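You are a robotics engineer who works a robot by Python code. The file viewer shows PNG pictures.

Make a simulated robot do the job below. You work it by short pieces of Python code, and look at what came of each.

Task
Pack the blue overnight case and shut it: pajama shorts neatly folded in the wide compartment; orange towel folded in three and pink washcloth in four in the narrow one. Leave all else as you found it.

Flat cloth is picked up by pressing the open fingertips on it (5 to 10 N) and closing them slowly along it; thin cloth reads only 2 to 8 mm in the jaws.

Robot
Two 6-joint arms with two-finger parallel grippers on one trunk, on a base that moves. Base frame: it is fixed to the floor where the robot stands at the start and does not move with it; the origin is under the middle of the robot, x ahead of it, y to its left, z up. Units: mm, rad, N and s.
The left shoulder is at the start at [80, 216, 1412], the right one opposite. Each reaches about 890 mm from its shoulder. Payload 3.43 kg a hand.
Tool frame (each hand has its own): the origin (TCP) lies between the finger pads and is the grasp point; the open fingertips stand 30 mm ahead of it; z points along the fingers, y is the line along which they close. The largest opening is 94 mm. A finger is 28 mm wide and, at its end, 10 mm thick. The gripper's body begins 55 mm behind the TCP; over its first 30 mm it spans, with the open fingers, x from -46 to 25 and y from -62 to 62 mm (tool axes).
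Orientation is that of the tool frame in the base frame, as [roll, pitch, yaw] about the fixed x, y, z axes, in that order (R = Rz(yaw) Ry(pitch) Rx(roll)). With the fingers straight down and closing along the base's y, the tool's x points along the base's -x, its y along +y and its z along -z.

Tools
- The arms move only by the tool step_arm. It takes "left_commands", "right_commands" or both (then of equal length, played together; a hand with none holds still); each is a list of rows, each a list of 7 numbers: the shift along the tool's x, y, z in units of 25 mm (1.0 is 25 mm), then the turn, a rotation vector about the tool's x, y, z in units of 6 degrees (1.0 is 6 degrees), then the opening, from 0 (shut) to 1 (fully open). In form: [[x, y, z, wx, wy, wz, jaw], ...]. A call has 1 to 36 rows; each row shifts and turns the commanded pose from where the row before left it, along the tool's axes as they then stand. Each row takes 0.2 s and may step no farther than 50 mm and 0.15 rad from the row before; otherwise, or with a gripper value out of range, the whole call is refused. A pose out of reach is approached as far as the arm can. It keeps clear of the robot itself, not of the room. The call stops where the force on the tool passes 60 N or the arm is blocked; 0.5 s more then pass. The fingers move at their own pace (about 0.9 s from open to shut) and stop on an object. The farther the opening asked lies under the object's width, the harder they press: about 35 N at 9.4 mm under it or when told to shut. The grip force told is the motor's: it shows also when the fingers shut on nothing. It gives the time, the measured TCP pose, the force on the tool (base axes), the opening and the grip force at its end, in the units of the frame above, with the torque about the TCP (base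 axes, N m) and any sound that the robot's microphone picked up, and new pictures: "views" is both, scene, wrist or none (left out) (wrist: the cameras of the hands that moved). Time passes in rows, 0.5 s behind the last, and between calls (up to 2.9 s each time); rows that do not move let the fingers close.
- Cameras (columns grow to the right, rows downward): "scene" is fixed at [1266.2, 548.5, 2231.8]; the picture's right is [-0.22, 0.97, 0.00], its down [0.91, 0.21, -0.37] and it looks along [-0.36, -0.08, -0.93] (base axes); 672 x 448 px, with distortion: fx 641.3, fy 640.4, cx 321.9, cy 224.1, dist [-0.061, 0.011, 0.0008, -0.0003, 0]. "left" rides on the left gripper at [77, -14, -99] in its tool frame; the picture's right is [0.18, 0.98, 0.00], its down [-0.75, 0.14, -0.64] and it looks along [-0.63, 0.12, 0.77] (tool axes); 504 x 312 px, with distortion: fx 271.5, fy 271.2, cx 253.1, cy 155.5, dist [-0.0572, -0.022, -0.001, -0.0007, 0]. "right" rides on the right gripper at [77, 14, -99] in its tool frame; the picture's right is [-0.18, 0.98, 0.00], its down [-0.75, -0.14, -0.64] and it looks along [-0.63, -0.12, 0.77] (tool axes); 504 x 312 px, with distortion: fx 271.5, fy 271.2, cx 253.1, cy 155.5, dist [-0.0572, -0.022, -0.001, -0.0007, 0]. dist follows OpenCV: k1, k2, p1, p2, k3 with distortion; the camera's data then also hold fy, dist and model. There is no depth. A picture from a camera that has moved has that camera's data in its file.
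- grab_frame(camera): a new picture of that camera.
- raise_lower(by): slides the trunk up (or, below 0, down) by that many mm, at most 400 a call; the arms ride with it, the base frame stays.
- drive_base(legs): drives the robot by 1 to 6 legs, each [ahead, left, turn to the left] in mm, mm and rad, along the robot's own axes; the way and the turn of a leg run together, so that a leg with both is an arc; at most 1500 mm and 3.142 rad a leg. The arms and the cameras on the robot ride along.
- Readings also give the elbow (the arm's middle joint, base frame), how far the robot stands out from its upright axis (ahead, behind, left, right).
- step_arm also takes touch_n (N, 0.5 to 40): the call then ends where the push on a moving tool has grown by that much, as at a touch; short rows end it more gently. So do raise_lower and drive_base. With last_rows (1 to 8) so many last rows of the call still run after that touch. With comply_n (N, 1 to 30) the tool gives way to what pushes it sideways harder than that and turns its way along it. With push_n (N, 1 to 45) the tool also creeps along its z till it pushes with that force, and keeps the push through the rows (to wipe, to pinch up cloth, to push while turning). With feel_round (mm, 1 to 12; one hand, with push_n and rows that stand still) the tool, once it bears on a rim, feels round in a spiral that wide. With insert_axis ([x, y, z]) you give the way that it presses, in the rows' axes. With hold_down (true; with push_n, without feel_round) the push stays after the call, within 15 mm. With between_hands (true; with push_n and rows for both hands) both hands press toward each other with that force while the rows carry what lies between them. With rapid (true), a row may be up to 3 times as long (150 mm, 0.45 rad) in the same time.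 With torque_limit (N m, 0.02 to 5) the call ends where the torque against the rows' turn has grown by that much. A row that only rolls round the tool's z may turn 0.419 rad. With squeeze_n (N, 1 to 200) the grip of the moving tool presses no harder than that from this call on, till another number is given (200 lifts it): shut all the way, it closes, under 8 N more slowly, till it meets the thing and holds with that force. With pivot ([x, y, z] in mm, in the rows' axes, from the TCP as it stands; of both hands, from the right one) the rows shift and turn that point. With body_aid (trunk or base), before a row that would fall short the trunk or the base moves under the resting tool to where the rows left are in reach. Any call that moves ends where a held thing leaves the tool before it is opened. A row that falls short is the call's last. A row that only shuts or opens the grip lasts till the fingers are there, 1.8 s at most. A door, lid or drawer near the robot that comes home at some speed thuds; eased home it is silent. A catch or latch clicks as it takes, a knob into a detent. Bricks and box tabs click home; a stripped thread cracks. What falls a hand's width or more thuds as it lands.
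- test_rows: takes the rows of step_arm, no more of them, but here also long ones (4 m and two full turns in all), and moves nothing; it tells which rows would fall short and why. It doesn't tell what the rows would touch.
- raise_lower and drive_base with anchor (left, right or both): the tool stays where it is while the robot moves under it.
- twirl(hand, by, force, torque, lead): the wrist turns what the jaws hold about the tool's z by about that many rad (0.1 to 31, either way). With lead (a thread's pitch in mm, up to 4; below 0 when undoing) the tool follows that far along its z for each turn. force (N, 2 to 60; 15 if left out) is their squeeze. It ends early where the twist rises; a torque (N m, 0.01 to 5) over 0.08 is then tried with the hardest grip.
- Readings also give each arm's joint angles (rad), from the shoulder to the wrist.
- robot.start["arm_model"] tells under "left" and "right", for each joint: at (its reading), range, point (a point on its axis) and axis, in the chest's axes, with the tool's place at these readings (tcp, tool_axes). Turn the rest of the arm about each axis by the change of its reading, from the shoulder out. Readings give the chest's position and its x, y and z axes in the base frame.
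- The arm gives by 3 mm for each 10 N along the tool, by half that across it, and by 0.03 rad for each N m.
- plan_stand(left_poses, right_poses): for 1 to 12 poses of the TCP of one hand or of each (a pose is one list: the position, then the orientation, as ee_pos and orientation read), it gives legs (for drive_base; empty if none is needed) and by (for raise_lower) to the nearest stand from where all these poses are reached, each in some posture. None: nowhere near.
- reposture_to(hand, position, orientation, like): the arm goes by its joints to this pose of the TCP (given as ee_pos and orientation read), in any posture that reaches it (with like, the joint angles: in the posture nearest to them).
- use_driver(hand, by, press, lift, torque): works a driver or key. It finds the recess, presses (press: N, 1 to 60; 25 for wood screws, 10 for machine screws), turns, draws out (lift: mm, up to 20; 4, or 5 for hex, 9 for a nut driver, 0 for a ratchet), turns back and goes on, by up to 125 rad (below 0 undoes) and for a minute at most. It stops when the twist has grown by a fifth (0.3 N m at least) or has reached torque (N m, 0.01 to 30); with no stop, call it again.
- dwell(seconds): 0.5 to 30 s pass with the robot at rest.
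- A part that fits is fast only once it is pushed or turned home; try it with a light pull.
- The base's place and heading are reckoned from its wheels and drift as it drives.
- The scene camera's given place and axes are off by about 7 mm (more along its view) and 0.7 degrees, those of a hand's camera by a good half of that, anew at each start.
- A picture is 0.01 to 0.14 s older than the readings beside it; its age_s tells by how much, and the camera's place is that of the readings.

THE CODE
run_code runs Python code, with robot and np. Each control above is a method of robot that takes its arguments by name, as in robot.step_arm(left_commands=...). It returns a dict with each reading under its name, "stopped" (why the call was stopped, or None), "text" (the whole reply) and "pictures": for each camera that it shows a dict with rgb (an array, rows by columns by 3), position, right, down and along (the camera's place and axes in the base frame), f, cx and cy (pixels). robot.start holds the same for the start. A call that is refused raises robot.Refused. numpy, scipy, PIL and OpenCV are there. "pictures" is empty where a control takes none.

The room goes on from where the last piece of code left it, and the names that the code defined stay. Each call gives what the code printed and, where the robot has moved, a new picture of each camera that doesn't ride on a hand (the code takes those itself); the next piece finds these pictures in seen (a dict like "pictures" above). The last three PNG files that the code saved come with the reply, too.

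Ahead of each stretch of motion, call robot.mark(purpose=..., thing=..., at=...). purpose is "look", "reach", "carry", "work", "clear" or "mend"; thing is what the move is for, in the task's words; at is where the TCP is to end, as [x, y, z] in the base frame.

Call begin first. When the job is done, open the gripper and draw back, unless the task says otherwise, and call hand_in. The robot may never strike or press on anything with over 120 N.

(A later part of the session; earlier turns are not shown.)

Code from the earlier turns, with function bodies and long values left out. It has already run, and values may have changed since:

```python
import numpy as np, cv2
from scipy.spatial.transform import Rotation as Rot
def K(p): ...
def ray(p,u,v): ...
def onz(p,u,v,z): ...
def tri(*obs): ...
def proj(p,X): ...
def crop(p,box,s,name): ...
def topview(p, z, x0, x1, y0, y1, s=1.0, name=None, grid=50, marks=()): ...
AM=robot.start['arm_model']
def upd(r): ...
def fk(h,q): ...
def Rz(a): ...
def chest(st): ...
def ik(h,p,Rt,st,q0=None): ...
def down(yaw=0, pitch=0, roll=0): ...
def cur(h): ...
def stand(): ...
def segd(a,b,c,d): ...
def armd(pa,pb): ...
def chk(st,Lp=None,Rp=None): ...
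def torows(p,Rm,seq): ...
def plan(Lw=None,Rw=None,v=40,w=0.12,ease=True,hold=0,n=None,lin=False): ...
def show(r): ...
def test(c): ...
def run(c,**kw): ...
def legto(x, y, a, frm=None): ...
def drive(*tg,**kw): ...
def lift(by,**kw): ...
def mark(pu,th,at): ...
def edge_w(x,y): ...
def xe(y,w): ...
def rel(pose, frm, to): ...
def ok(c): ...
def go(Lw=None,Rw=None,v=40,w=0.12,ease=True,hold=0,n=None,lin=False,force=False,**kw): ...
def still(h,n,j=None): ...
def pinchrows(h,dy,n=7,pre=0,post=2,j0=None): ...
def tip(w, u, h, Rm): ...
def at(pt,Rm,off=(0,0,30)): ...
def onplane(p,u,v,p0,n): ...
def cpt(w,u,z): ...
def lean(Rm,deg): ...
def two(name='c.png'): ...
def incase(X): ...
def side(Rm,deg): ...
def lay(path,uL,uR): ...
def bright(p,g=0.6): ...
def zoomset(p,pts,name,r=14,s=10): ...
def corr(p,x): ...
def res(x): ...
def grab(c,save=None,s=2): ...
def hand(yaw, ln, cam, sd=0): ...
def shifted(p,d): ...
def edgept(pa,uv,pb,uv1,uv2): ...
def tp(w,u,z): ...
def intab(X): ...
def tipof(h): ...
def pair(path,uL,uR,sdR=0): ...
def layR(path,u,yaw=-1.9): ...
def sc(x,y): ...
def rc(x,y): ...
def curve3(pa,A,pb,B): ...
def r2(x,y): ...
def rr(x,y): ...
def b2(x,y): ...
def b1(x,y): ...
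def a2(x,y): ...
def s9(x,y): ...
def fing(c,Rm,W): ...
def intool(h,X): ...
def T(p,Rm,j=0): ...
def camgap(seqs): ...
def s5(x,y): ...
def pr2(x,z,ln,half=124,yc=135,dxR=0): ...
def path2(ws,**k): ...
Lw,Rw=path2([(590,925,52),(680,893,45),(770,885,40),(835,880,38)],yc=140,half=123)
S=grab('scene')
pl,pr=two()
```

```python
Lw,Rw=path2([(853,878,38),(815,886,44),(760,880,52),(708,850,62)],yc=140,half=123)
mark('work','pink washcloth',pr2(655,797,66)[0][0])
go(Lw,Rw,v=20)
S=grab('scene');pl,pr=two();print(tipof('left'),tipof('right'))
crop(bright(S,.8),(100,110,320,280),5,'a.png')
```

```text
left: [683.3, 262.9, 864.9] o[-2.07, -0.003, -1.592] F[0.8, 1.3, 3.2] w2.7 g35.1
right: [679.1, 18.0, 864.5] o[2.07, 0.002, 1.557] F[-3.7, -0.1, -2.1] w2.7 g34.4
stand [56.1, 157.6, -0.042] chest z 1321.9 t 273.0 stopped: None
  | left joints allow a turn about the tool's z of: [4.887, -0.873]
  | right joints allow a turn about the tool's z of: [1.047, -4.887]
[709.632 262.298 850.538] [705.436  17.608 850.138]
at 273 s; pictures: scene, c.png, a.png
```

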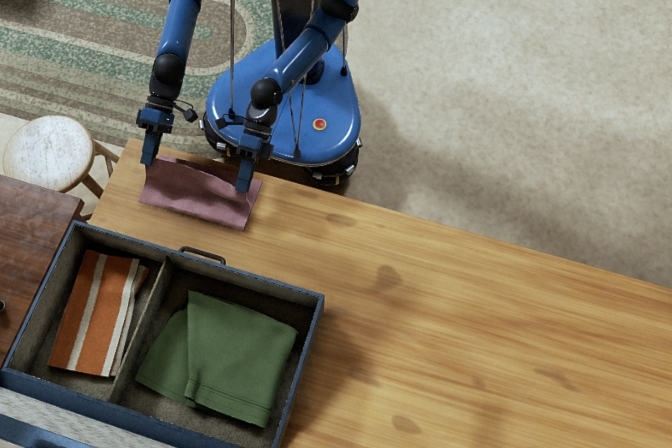

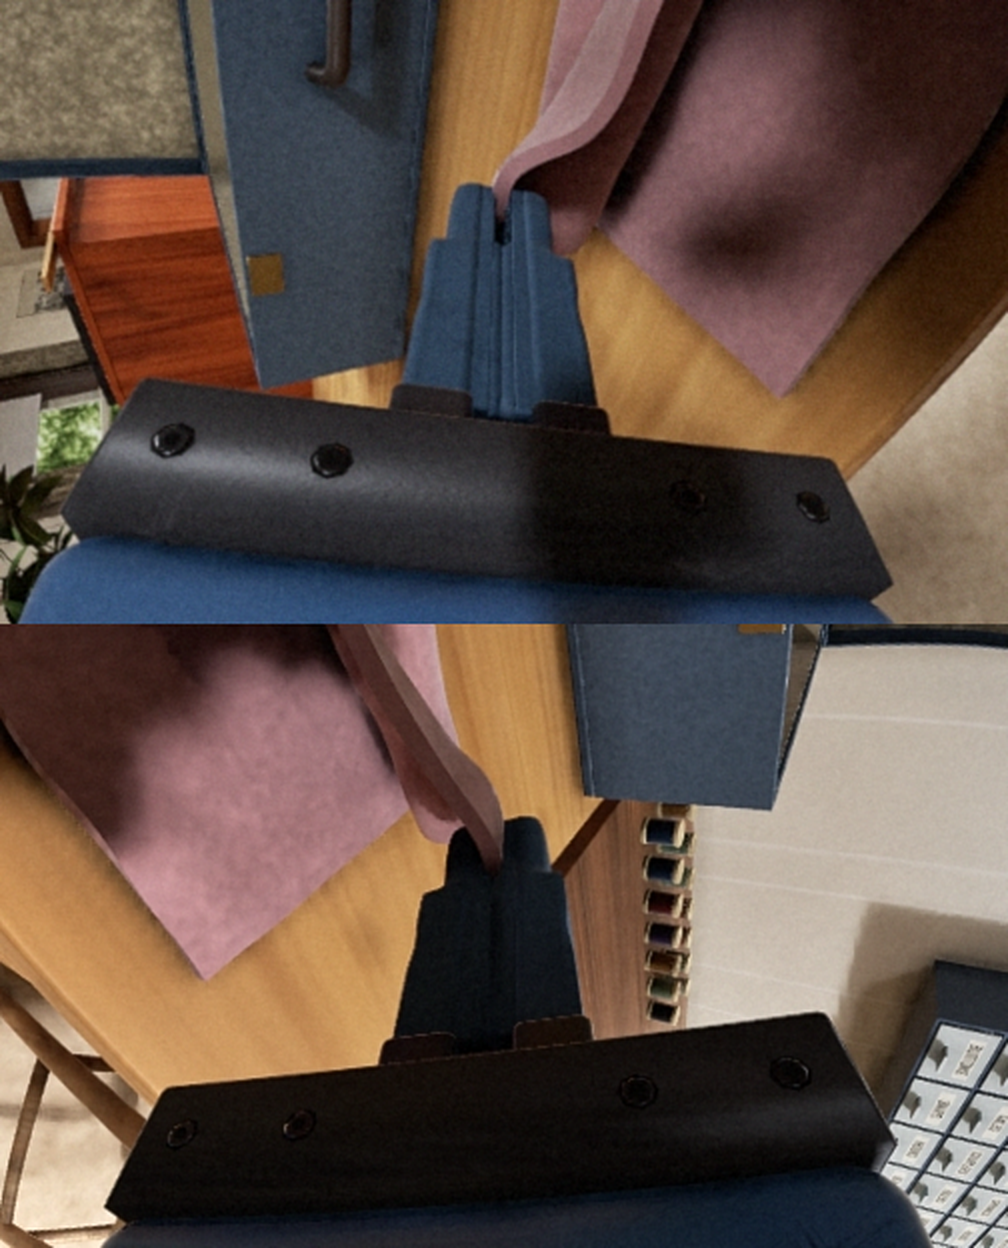

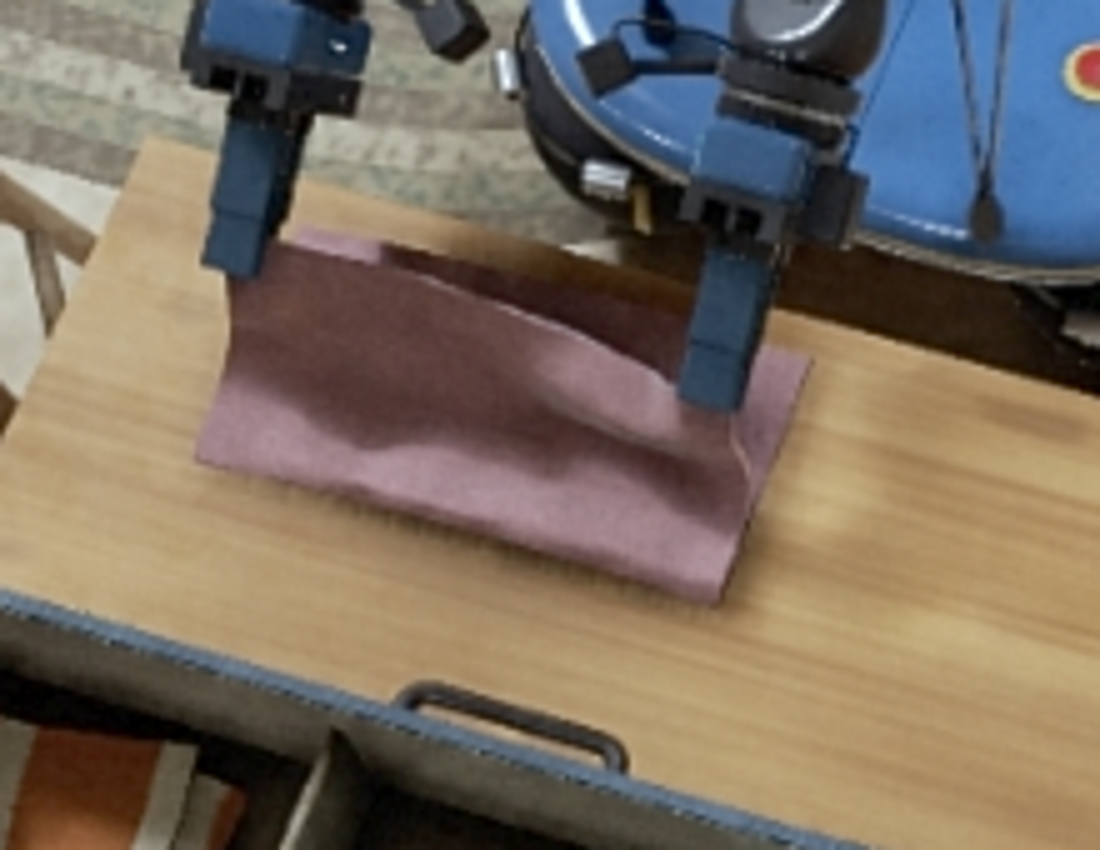

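```python
PL4,PR4=pl,pr
for z in(782,785): 
    print(z,'C',onz(pl,*r2(780,397),z).round(1),'side',onz(pl,*r2(600,230),z).round(1),'near',onz(pl,*r2(900,228),z).round(1),onz(pl,*r2(1003,105),z).round(1))
    print(z,'D',onz(pr,*rr(206,979),z).round(1),'side',onz(pr,*rr(408,810),z).round(1),'near',onz(pr,*rr(100,845),z).round(1),onz(pr,*rr(3,725),z).round(1))
print('edge',onz(pl,*r2(860,445),780).round(),onz(pr,*rr(80,1025),780).round())
def s5(x,y): return (100+x/5-.5,110+y/5-.5)
Ss=shifted(S,[24,35,0])
for nm,q,z in[('C',(812,360),785),('D',(298,230),785),('foldL',(718,603),790),('foldR',(195,460),790)]: print(nm,onz(Ss,*s5(*q),z).round())
```

```text
782 C [645.5 288.4 782. ] side [737.9 287.5 782. ] near [645.  229.7 782. ] [640.1 197.2 782. ]
782 D [646.6   9.2 782. ] side [746.3   7.6 782. ] near [645.2  55.8 782. ] [642.   87.8 782. ]
785 C [644.6 286.2 785. ] side [735.  285.3 785. ] near [644.  228.8 785. ] [639.2 197.  785. ]
785 D [645.7  11.1 785. ] side [743.3   9.5 785. ] near [644.3  56.7 785. ] [641.2  88.1 785. ]
edge [622. 283. 780.] [616.  22. 780.]
C [649. 282. 785.]
D [637.   7. 785.]
foldL [787. 273. 790.]
foldR [772.  -0. 790.]
at 273 s; pictures: none, as the robot has not moved
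```

```python
YW=0.0
Lw,Rw=path2([(680,822,65),(659,799,68)],yc=147,half=124)
go(Lw,Rw,v=14)
S=grab('scene');pl,pr=two();print(tipof('left'),tipof('right'))
crop(bright(S,.8),(100,110,320,280),5,'a.png')
```

```text
left: [631.2, 271.4, 810.1] o[-1.953, -0.002, -1.569] F[3.8, 2.0, 3.6] w2.7 g34.8
right: [631.3, 22.6, 809.9] o[1.953, 0.0, 1.569] F[-1.9, 0.8, -0.1] w2.7 g34.9
stand [56.1, 157.6, -0.042] chest z 1321.9 t 275.1 stopped: None
  | left joints allow a turn about the tool's z of: [5.411, -0.524]
  | right joints allow a turn about the tool's z of: [0.698, -5.411]
[659.035 271.428 798.911] [659.135  22.55  798.711]
at 275 s; pictures: scene, c.png, a.png
```

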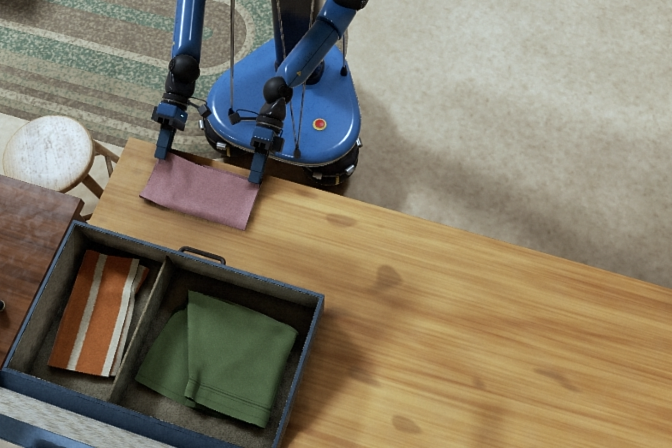

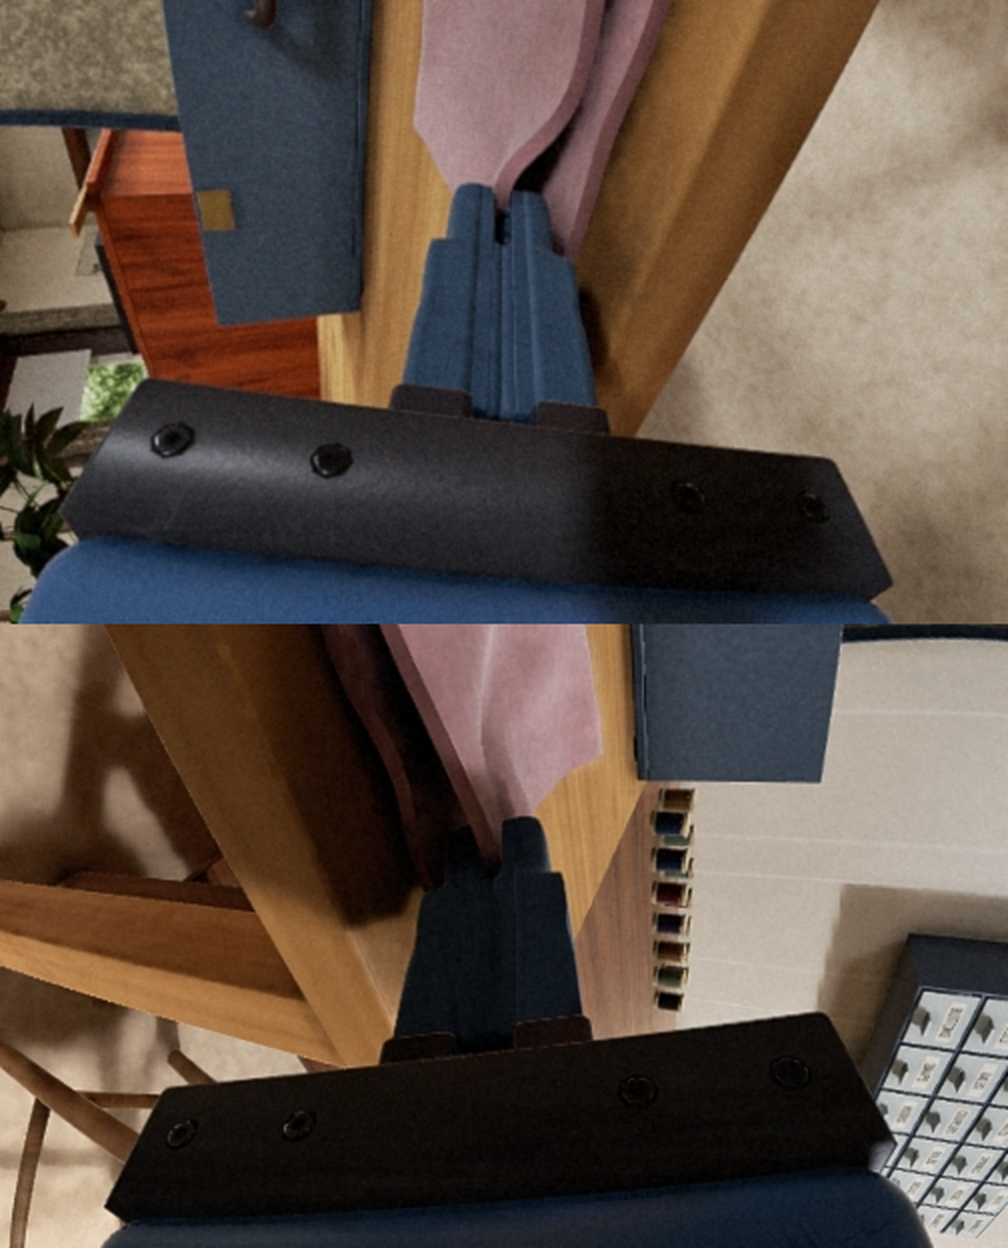

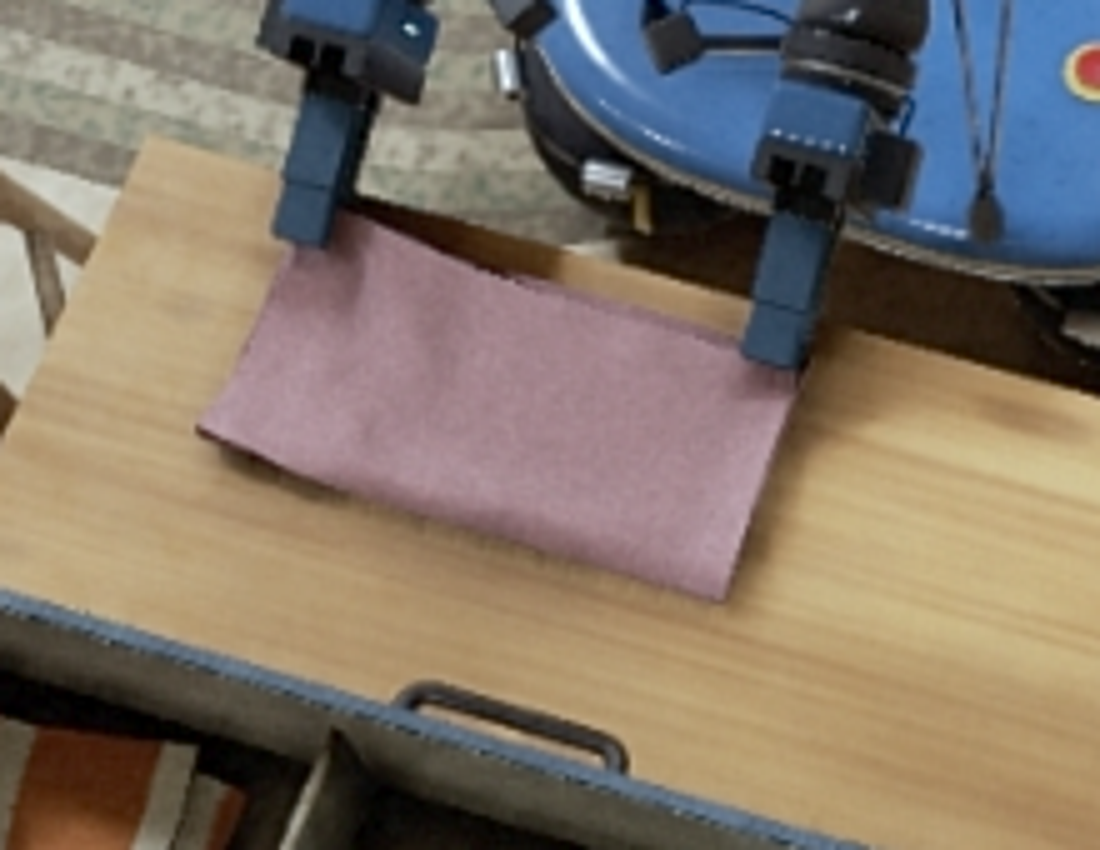

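```python
a=hand(0,68,1);b=hand(0,68,-1);up=-a[:,1]
cL=np.array([656,271.5,798.5]);cR=np.array([661,22.5,798.5])
Ls=[T(cL,a,0),T(cL+up*3,a,.17),T(cL+up*6.5,a,.17),T(cL+up*6.5,a,.17)]+[T(cL+up*6.5+[-d,0,h_],a,.17) for d,h_ in[(6,0),(16,1),(28,3),(40,8)]]
Rs=[T(cR,b,0),T(cR+up*3,b,.17),T(cR+up*6.5,b,.17),T(cR+up*6.5,b,.17)]+[T(cR+up*6.5+[-d,0,h_],b,.17) for d,h_ in[(6,0),(16,1),(30,3),(45,8)]]
c=dict(left_commands=torows(*cur('left'),Ls),right_commands=torows(*cur('right'),Rs))
mark('clear','pink washcloth',Rs[-1][0])
print(ok(c));run(c)
S=grab('scene');pl,pr=two();print(tipof('left'),tipof('right'))
crop(bright(S,.8),(100,110,320,280),5,'a.png')
```

```text
True
left: [590.8, 271.5, 823.0] o[-1.953, -0.003, -1.569] F[1.2, 3.2, 3.5] w15.6 g0.1
right: [590.7, 22.3, 824.2] o[1.953, 0.002, 1.567] F[-3.5, -0.6, -1.4] w15.8 g0.1
stand [56.1, 157.6, -0.042] chest z 1321.9 t 277.9 stopped: None
  | left joints allow a turn about the tool's z of: [5.411, -0.524]
  | right joints allow a turn about the tool's z of: [0.698, -5.236]
[618.635 271.516 811.811] [618.535  22.172 813.011]
at 278 s; pictures: scene, c.png, a.png
```

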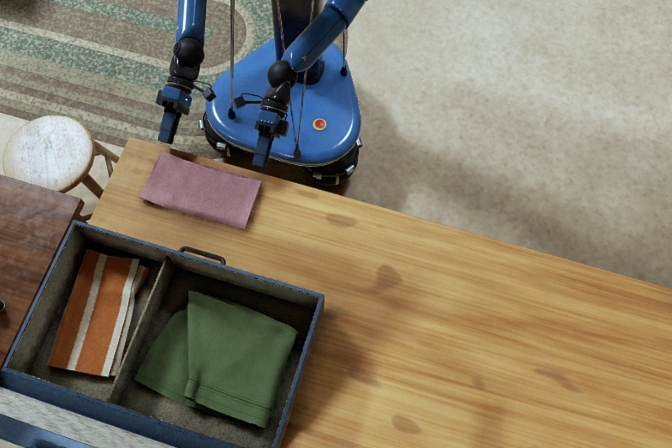

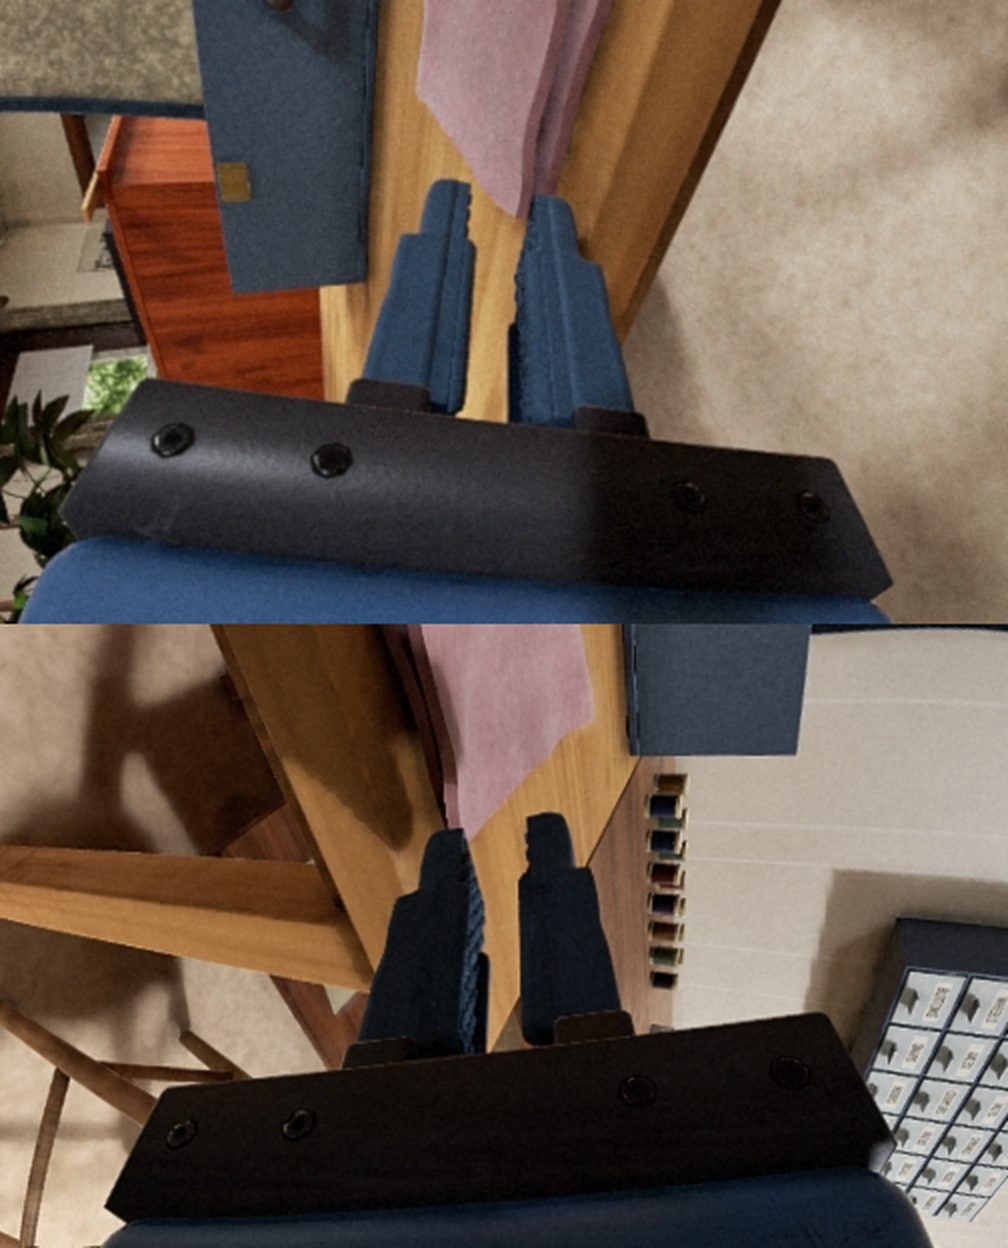

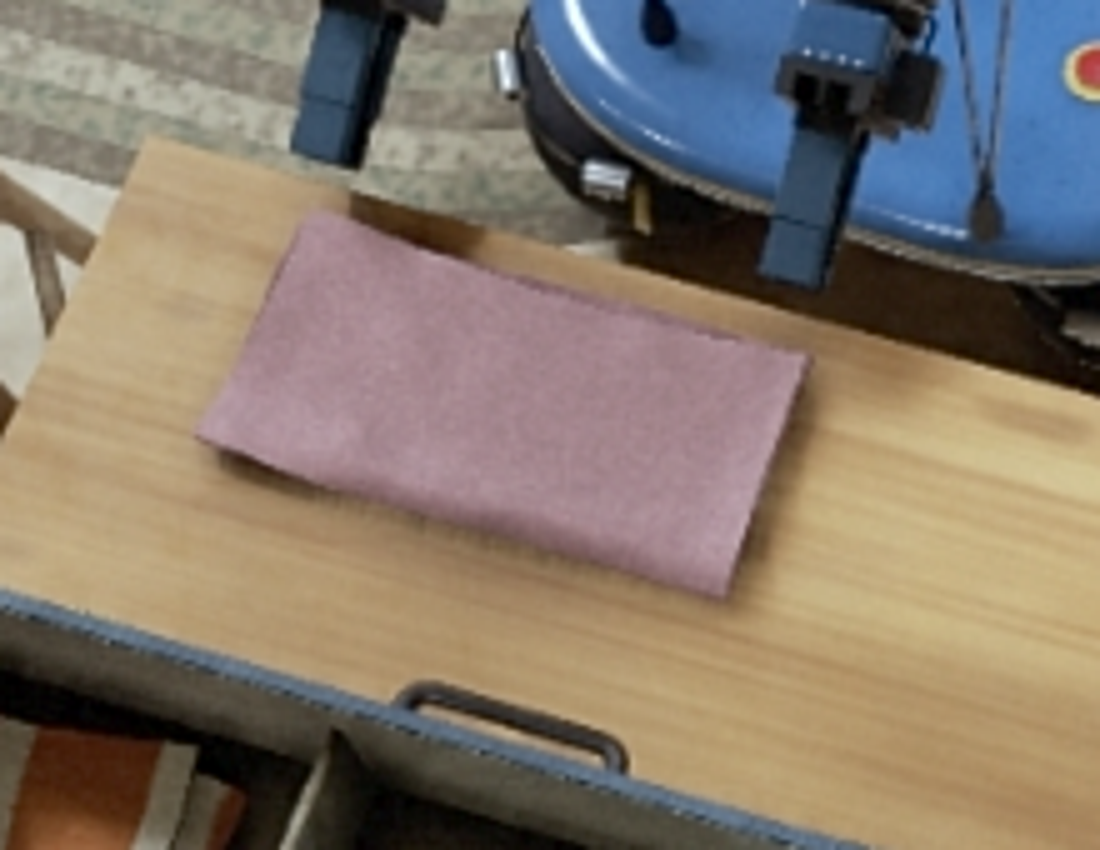

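```python
S2=S
crop(bright(S,.7),(0,360,200,448),6,'a.png')
for st in([429,326,-.067,1440],[429,326,-.067,1500],[380,326,-.067,1440]):
    print(st)
    for p,Rm in[([712,147,790],down(0,0)),([712,147,790],down(0,5)),([740,130,940],down(-10,12)),([800,100,1040],hand(45,15,-1)),([800,100,1040],hand(45,25,-1)),([950,60,1045],hand(-2,12,-1)),([1170,40,1045],hand(-2,20,-1)),([1190,40,950],hand(-2,25,-1)),([1040,45,825],hand(-2,30,-1))]:
        q,e,pts=ik('right',at(p,Rm),Rm,st);print('  ',p,round(e,1),q.round(2),pts[3].round())
print(AM['right']['range'])
```

```text
[429, 326, -0.067, 1440]
   [712, 147, 790] 0.0 [-0.26 -0.36  0.    1.85 -0.   -1.5   0.19] [ 404.   88. 1086.]
   [712, 147, 790] 0.0 [-0.27 -0.41  0.    1.89 -0.02 -1.39  0.21] [ 386.   83. 1091.]
   [740, 130, 940] 0.0 [-0.23 -0.41  0.    2.34 -0.07 -1.74  0.32] [ 386.   87. 1091.]
   [800, 100, 1040] 23.1 [ 0.11 -0.16  0.    2.43  0.25 -2.01  0.75] [ 475.  109. 1074.]
   [800, 100, 1040] 3.3 [ 0.24 -0.16  0.    2.43  0.43 -2.01  0.71] [ 473.  112. 1075.]
   [950, 60, 1045] 7.6 [ 0.04  0.27  0.    1.97  0.02 -2.01  1.51] [ 627.   91. 1099.]
   [1170, 40, 1045] 0.0 [ 0.04  0.79  0.    1.07  0.02 -1.51  1.5 ] [ 777.   76. 1210.]
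   [1190, 40, 950] 0.0 [ 0.04  0.79  0.    0.75  0.03 -1.11  1.49] [ 776.   76. 1209.]
   [1040, 45, 825] 0.0 [ 0.06  0.23  0.    1.25  0.06 -0.96  1.45] [ 612.   90. 1094.]
[429, 326, -0.067, 1500]
   [712, 147, 790] 0.0 [-0.26 -0.31  0.    1.62 -0.   -1.31  0.19] [ 420.   91. 1142.]
   [712, 147, 790] 0.0 [-0.27 -0.36  0.    1.66 -0.02 -1.21  0.21] [ 402.   86. 1146.]
   [740, 130, 940] 0.0 [-0.23 -0.43  0.    2.17 -0.07 -1.54  0.34] [ 377.   86. 1154.]
   [800, 100, 1040] 0.0 [ 0.12 -0.17  0.    2.28  0.23 -1.95  0.71] [ 471.  110. 1135.]
   [800, 100, 1040] 0.0 [ 0.24 -0.24  0.    2.3   0.4  -1.83  0.62] [ 446.  121. 1137.]
   [950, 60, 1045] 0.0 [ 0.04  0.22  0.    1.86  0.02 -1.87  1.5 ] [ 608.   93. 1152.]
   [1170, 40, 1045] 0.0 [ 0.04  0.77  0.    0.92  0.02 -1.34  1.5 ] [ 772.   76. 1264.]
   [1190, 40, 950] 2.6 [ 0.04  0.96  0.    0.22  0.04 -0.73  1.48] [ 810.   73. 1320.]
   [1040, 45, 825] 0.0 [ 0.06  0.3   0.    0.96  0.07 -0.73  1.43] [ 635.   87. 1163.]
[380, 326, -0.067, 1440]
   [712, 147, 790] 0.0 [-0.22 -0.23  0.    1.75 -0.   -1.52  0.15] [ 400.   99. 1077.]
   [712, 147, 790] 0.0 [-0.23 -0.28  0.    1.79 -0.01 -1.43  0.17] [ 381.   95. 1080.]
   [740, 130, 940] 0.0 [-0.2  -0.26  0.    2.24 -0.06 -1.78  0.29] [ 388.   98. 1078.]
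   [800, 100, 1040] 21.9 [ 0.09 -0.02  0.    2.29  0.25 -2.01  0.77] [ 476.  101. 1075.]
   [800, 100, 1040] 0.7 [ 0.19 -0.03  0.    2.3   0.42 -2.01  0.75] [ 472.   98. 1075.]
   [950, 60, 1045] 0.0 [ 0.03  0.41  0.    1.78  0.01 -1.98  1.52] [ 623.   89. 1120.]
   [1170, 40, 1045] 0.0 [ 0.03  1.02  0.    0.62  0.02 -1.29  1.51] [ 772.   74. 1280.]
   [1190, 40, 950] 17.0 [ 0.03  1.06  0.    0.22  0.03 -0.79  1.49] [ 778.   74. 1292.]
   [1040, 45, 825] 0.0 [ 0.05  0.39  0.    1.01  0.05 -0.88  1.47] [ 618.   85. 1118.]
[[-1.8675, 1.8675], [-1.15192, 2.16421], [0.0, 0.0], [0.03491, 2.56563], [-2.86234, 2.86234], [-2.00713, 2.00713], [-3.00197, 3.00197]]
at 278 s; pictures: a.png
```

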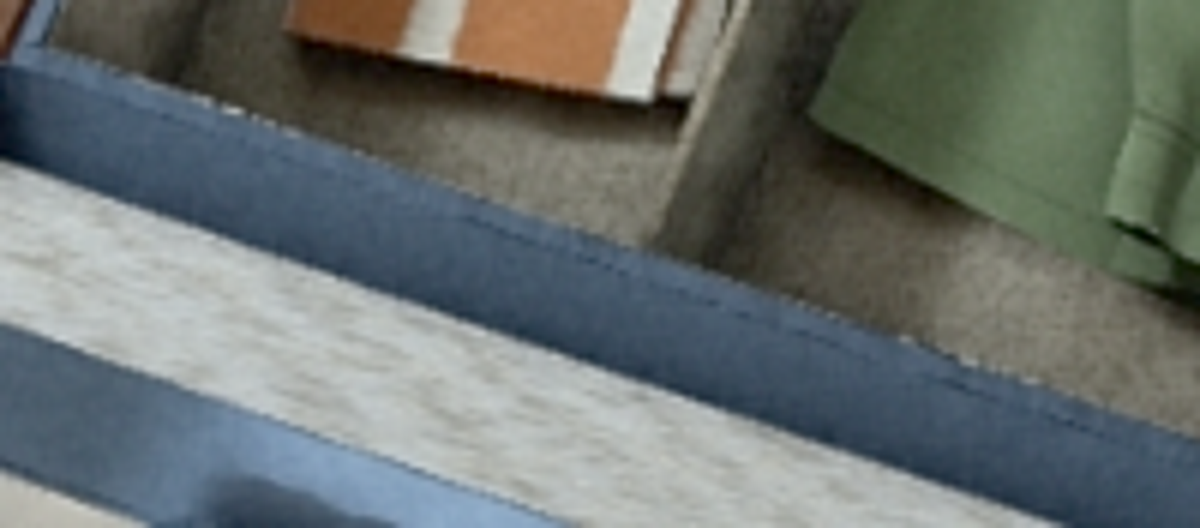

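```python
Ss=shifted(S,[24,35,0])
for q in[(35,441),(40,439),(66,447),(0,414),(0,438),(93,447)]: print(q,onz(Ss,*q,1243).round())
Rp=down(-2.5,5)
Rw=[T([630,45,872],hand(20,48,-1),.35),T([690,125,868],down(-22,12),.5),T([710,148,822],Rp,.53)]
Lw=[T([615,315,870],hand(-5,68,1),.25),T([615,400,940],Rz(np.radians(-10))@down(0,70)@Rz(np.radians(-30)),.4),T([620,430,975],down(-15,72),.5)]
c=plan(Lw,Rw,v=35,w=.14);print(len(c['left_commands']),camgap(plan.seqs),ok(c))
print([np.degrees(Rot.from_matrix(Lw[i][1].T@Lw[i+1][1]).magnitude()) for i in(0,1)])
```

```text
(35, 441) [1340.  157. 1243.]
(40, 439) [1335.  164. 1243.]
(66, 447) [1337.  206. 1243.]
(0, 414) [1316.   90. 1243.]
(0, 438) [1348.  104. 1243.]
(93, 447) [1327.  245. 1243.]
18 [(103, 180, 181, 252), (119, 194, 197, 258), (139, 213, 217, 264), (158, 231, 235, 268), (170, 244, 246, 273), (177, 252, 249, 276), (184, 260, 251, 279), (192, 268, 252, 280), (200, 277, 252, 281), (210, 286, 253, 282), (221, 297, 255, 284), (232, 307, 257, 288), (245, 319, 262, 294), (264, 334, 275, 300), (282, 348, 288, 308), (301, 363, 303, 319), (316, 373, 315, 328), (324, 380, 322, 333)] True
[np.float64(61.980825407043895), np.float64(32.03228785105242)]
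at 278 s; pictures: scene
```

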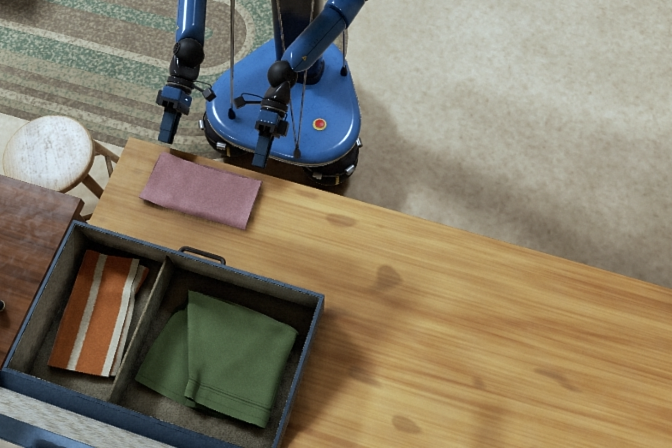

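```python
mark('reach','pink washcloth',at([710,148,790],Rp))
run(c)
S=grab('scene');pl,pr=two();print(tipof('left'),tipof('right'))
topview(pr,790,600,850,-30,330,2.5,'t.png',marks=[tipof('right')])
```

```text
left: [591.7, 436.2, 984.9] o[3.121, 1.258, 2.862] F[1.3, 1.9, 2.3] w46.5 g0.1
right: [707.4, 148.9, 852.8] o[3.138, 0.089, 3.103] F[-1.5, -1.1, 0.4] w50.2 g0.1
stand [56.1, 157.6, -0.042] chest z 1321.9 t 282.0 stopped: None
  | left joints allow a turn about the tool's z of: [2.094, -3.665]
  | right joints allow a turn about the tool's z of: [2.618, -3.316]
[619.301 428.918 975.67 ] [710.069 148.905 822.919]
at 282 s; pictures: scene, c.png, t.png
```

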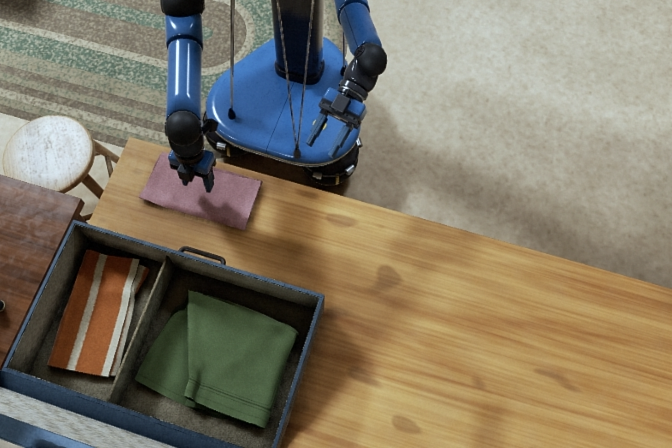

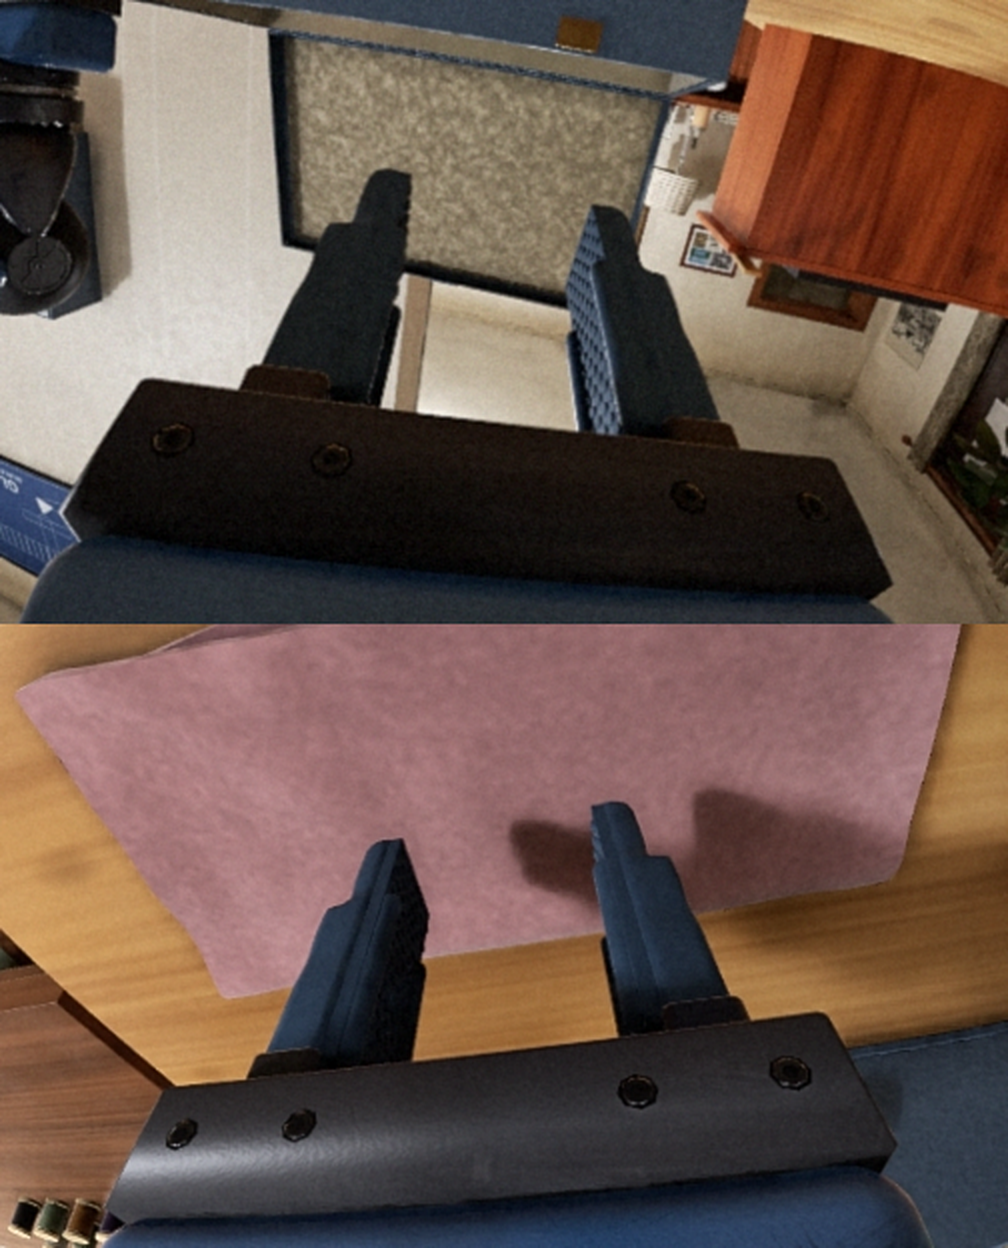

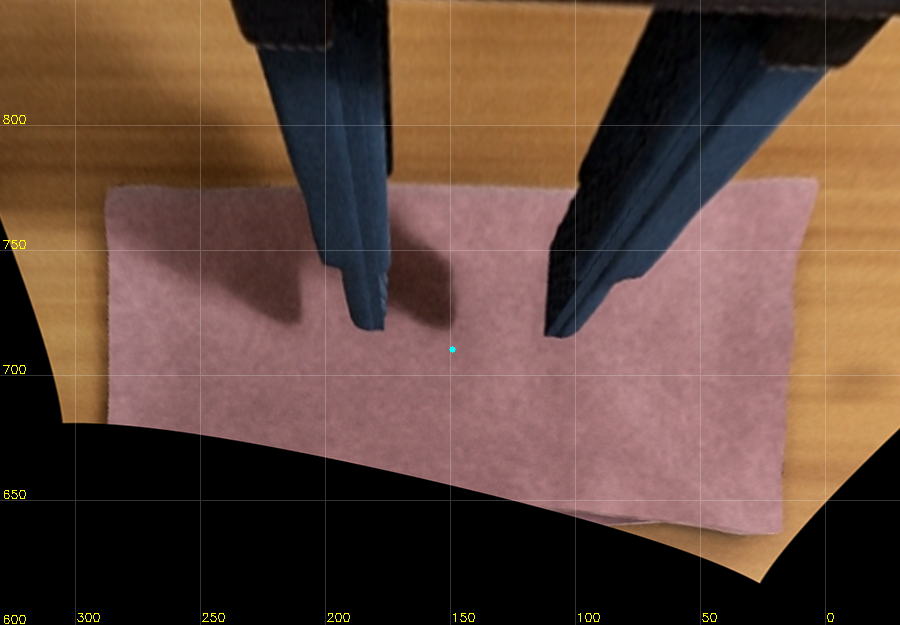

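```python
Rp=down(0,4)
mark('reach','pink washcloth',at([707,150,786],Rp))
go(Rw=[T([707,150,796],Rp,.53)],v=12)
r=run(dict(right_commands=still('right',5)),push_n=7)
print(tipof('right'))
mark('work','pink washcloth',cur('right')[0])
r=run(dict(right_commands=[[0,0,0,0,0,0,j] for j in(.38,.22,0)]),push_n=7)
pr=grab('right','r.png');print(tipof('right'))
```

```text
left: [591.7, 436.1, 984.7] o[3.126, 1.258, 2.868] F[1.2, 1.9, 2.2] w46.5 g0.1
right: [704.9, 150.1, 825.8] o[-3.136, 0.066, -3.142] F[-1.4, -0.6, -0.3] w50.2 g0.1
stand [56.1, 157.6, -0.042] chest z 1321.9 t 283.8 stopped: None
  | right joints allow a turn about the tool's z of: [2.618, -3.316]
left: [591.0, 436.1, 985.0] o[3.124, 1.258, 2.866] F[1.3, 1.8, 2.1] w46.5 g0.1
right: [705.3, 149.6, 817.1] o[3.14, 0.063, 3.14] F[-2.8, 0.3, 5.5] w48.8 g0.0
stand [56.1, 157.6, -0.042] chest z 1322.0 t 285.2 stopped: None
  | left_mean force: [1.18, 1.79, 2.18]
  | right_mean force: [-2.24, 0.12, 2.22]
  | right joints allow a turn about the tool's z of: [2.618, -3.316]
[707.189 149.645 787.16 ]
left: [591.0, 436.1, 985.1] o[3.124, 1.258, 2.866] F[1.2, 1.5, 2.1] w46.5 g0.1
right: [705.6, 149.7, 817.6] o[3.14, 0.071, 3.141] F[-3.2, -1.1, 5.5] w8.7 g35.2
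stand [56.1, 157.6, -0.042] chest z 1321.9 t 288.7 stopped: None
  | left_mean force: [1.13, 1.71, 1.99]
  | right_mean force: [-2.74, -1.05, 6.56]
  | right joints allow a turn about the tool's z of: [2.618, -3.316]
[707.728 149.747 787.676]
at 289 s; pictures: scene, r.png
```

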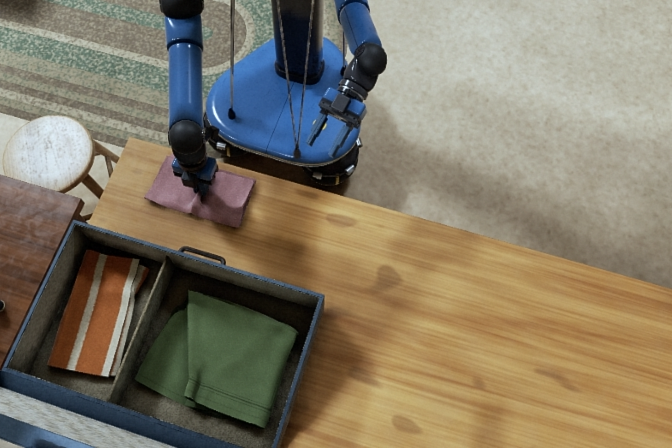

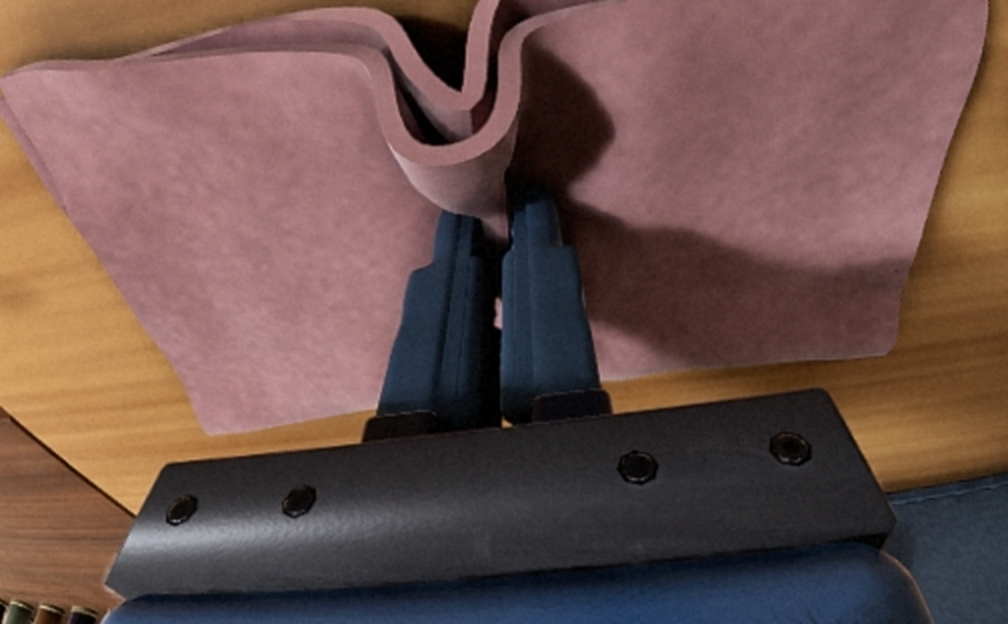

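```python
stC=[429,326,np.radians(-3.8),stand()[3]]
goal=rel(T([1130,40,935],hand(-2,14,-1)),stC,stand());print(goal[0])
mark('carry','pink washcloth',[1040,40,850])
go(Rw=[T([707,150,860],Rp),T([710,135,932],down(-8,6)),goal],v=30,w=.13)
lift(130)
S=grab('scene');pl,pr=two();print(tipof('left'),tipof('right'))
crop(bright(S,.8),(0,80,200,260),5,'a.png')
```

```text
[ 756.591 -111.19   964.109]
left: [591.7, 436.0, 984.7] o[3.126, 1.258, 2.866] F[1.5, 2.2, 2.9] w46.5 g0.0
right: [756.6, -110.9, 960.6] o[2.903, 0.002, 1.562] F[-1.7, 0.6, -1.8] w7.0 g31.5
stand [56.1, 157.6, -0.042] chest z 1321.9 t 293.5 stopped: None
  | right joints allow a turn about the tool's z of: [1.396, -4.363]
left: [591.3, 436.6, 1114.5] o[3.128, 1.257, 2.868] F[2.5, 1.2, 1.7] w46.5 g0.1
right: [756.8, -110.5, 1089.3] o[2.903, 0.002, 1.562] F[-3.0, 0.3, -2.5] w7.0 g31.4
stand [56.1, 157.6, -0.042] chest z 1451.3 t 295.8 stopped: None
[ 618.881  429.283 1105.241] [ 763.889 -110.621 1060.15 ]
at 296 s; pictures: scene, c.png, a.png
```

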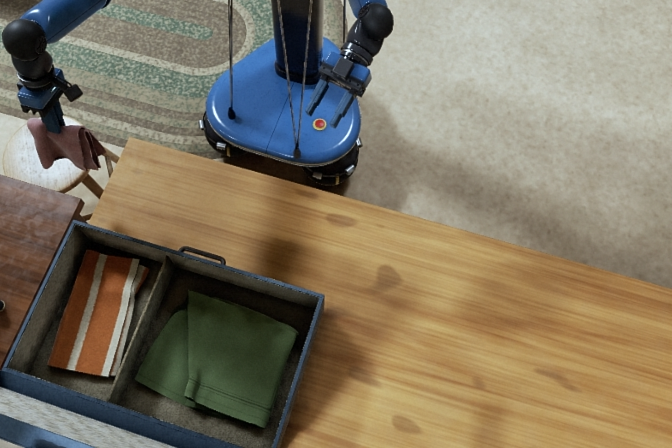

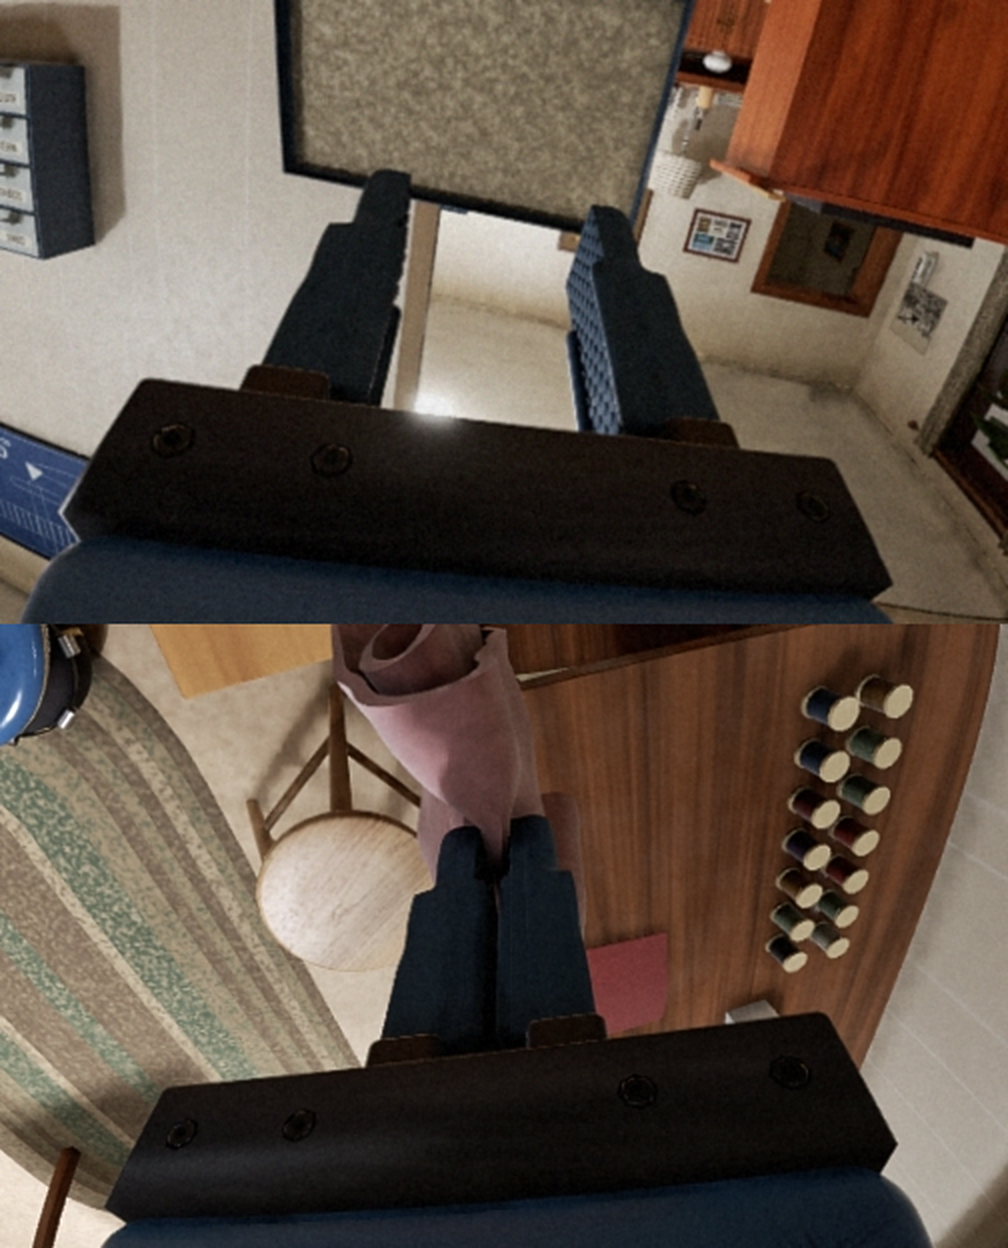

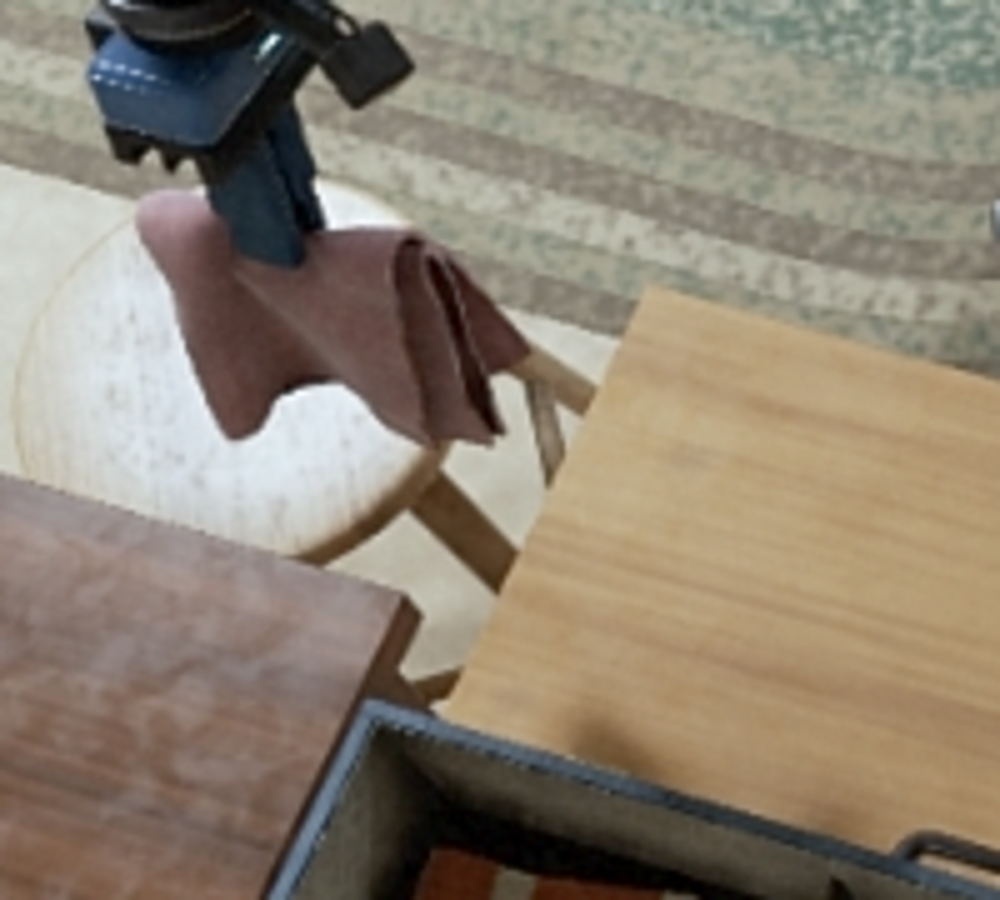

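```python
PL5=pl
mark('carry','pink washcloth',[1123,40,1089])
drive((425,326,-3.8))
S=grab('scene');pl,pr=two();print(tipof('left'),tipof('right'))
crop(bright(S,.8),(0,220,200,420),5,'a.png')
```

```text
left: [971.6, 592.3, 1114.4] o[3.121, 1.258, 2.842] F[2.6, 2.7, 3.3] w46.5 g0.0
right: [1124.8, 41.9, 1089.8] o[2.901, 0.0, 1.541] F[-2.4, 1.2, -2.4] w7.0 g31.8
stand [433.0, 321.5, -0.064] chest z 1449.4 t 300.2 stopped: None
[ 999.049  584.468 1105.17 ] [1131.945   41.687 1060.664]
at 301 s; pictures: scene, c.png, a.png
```

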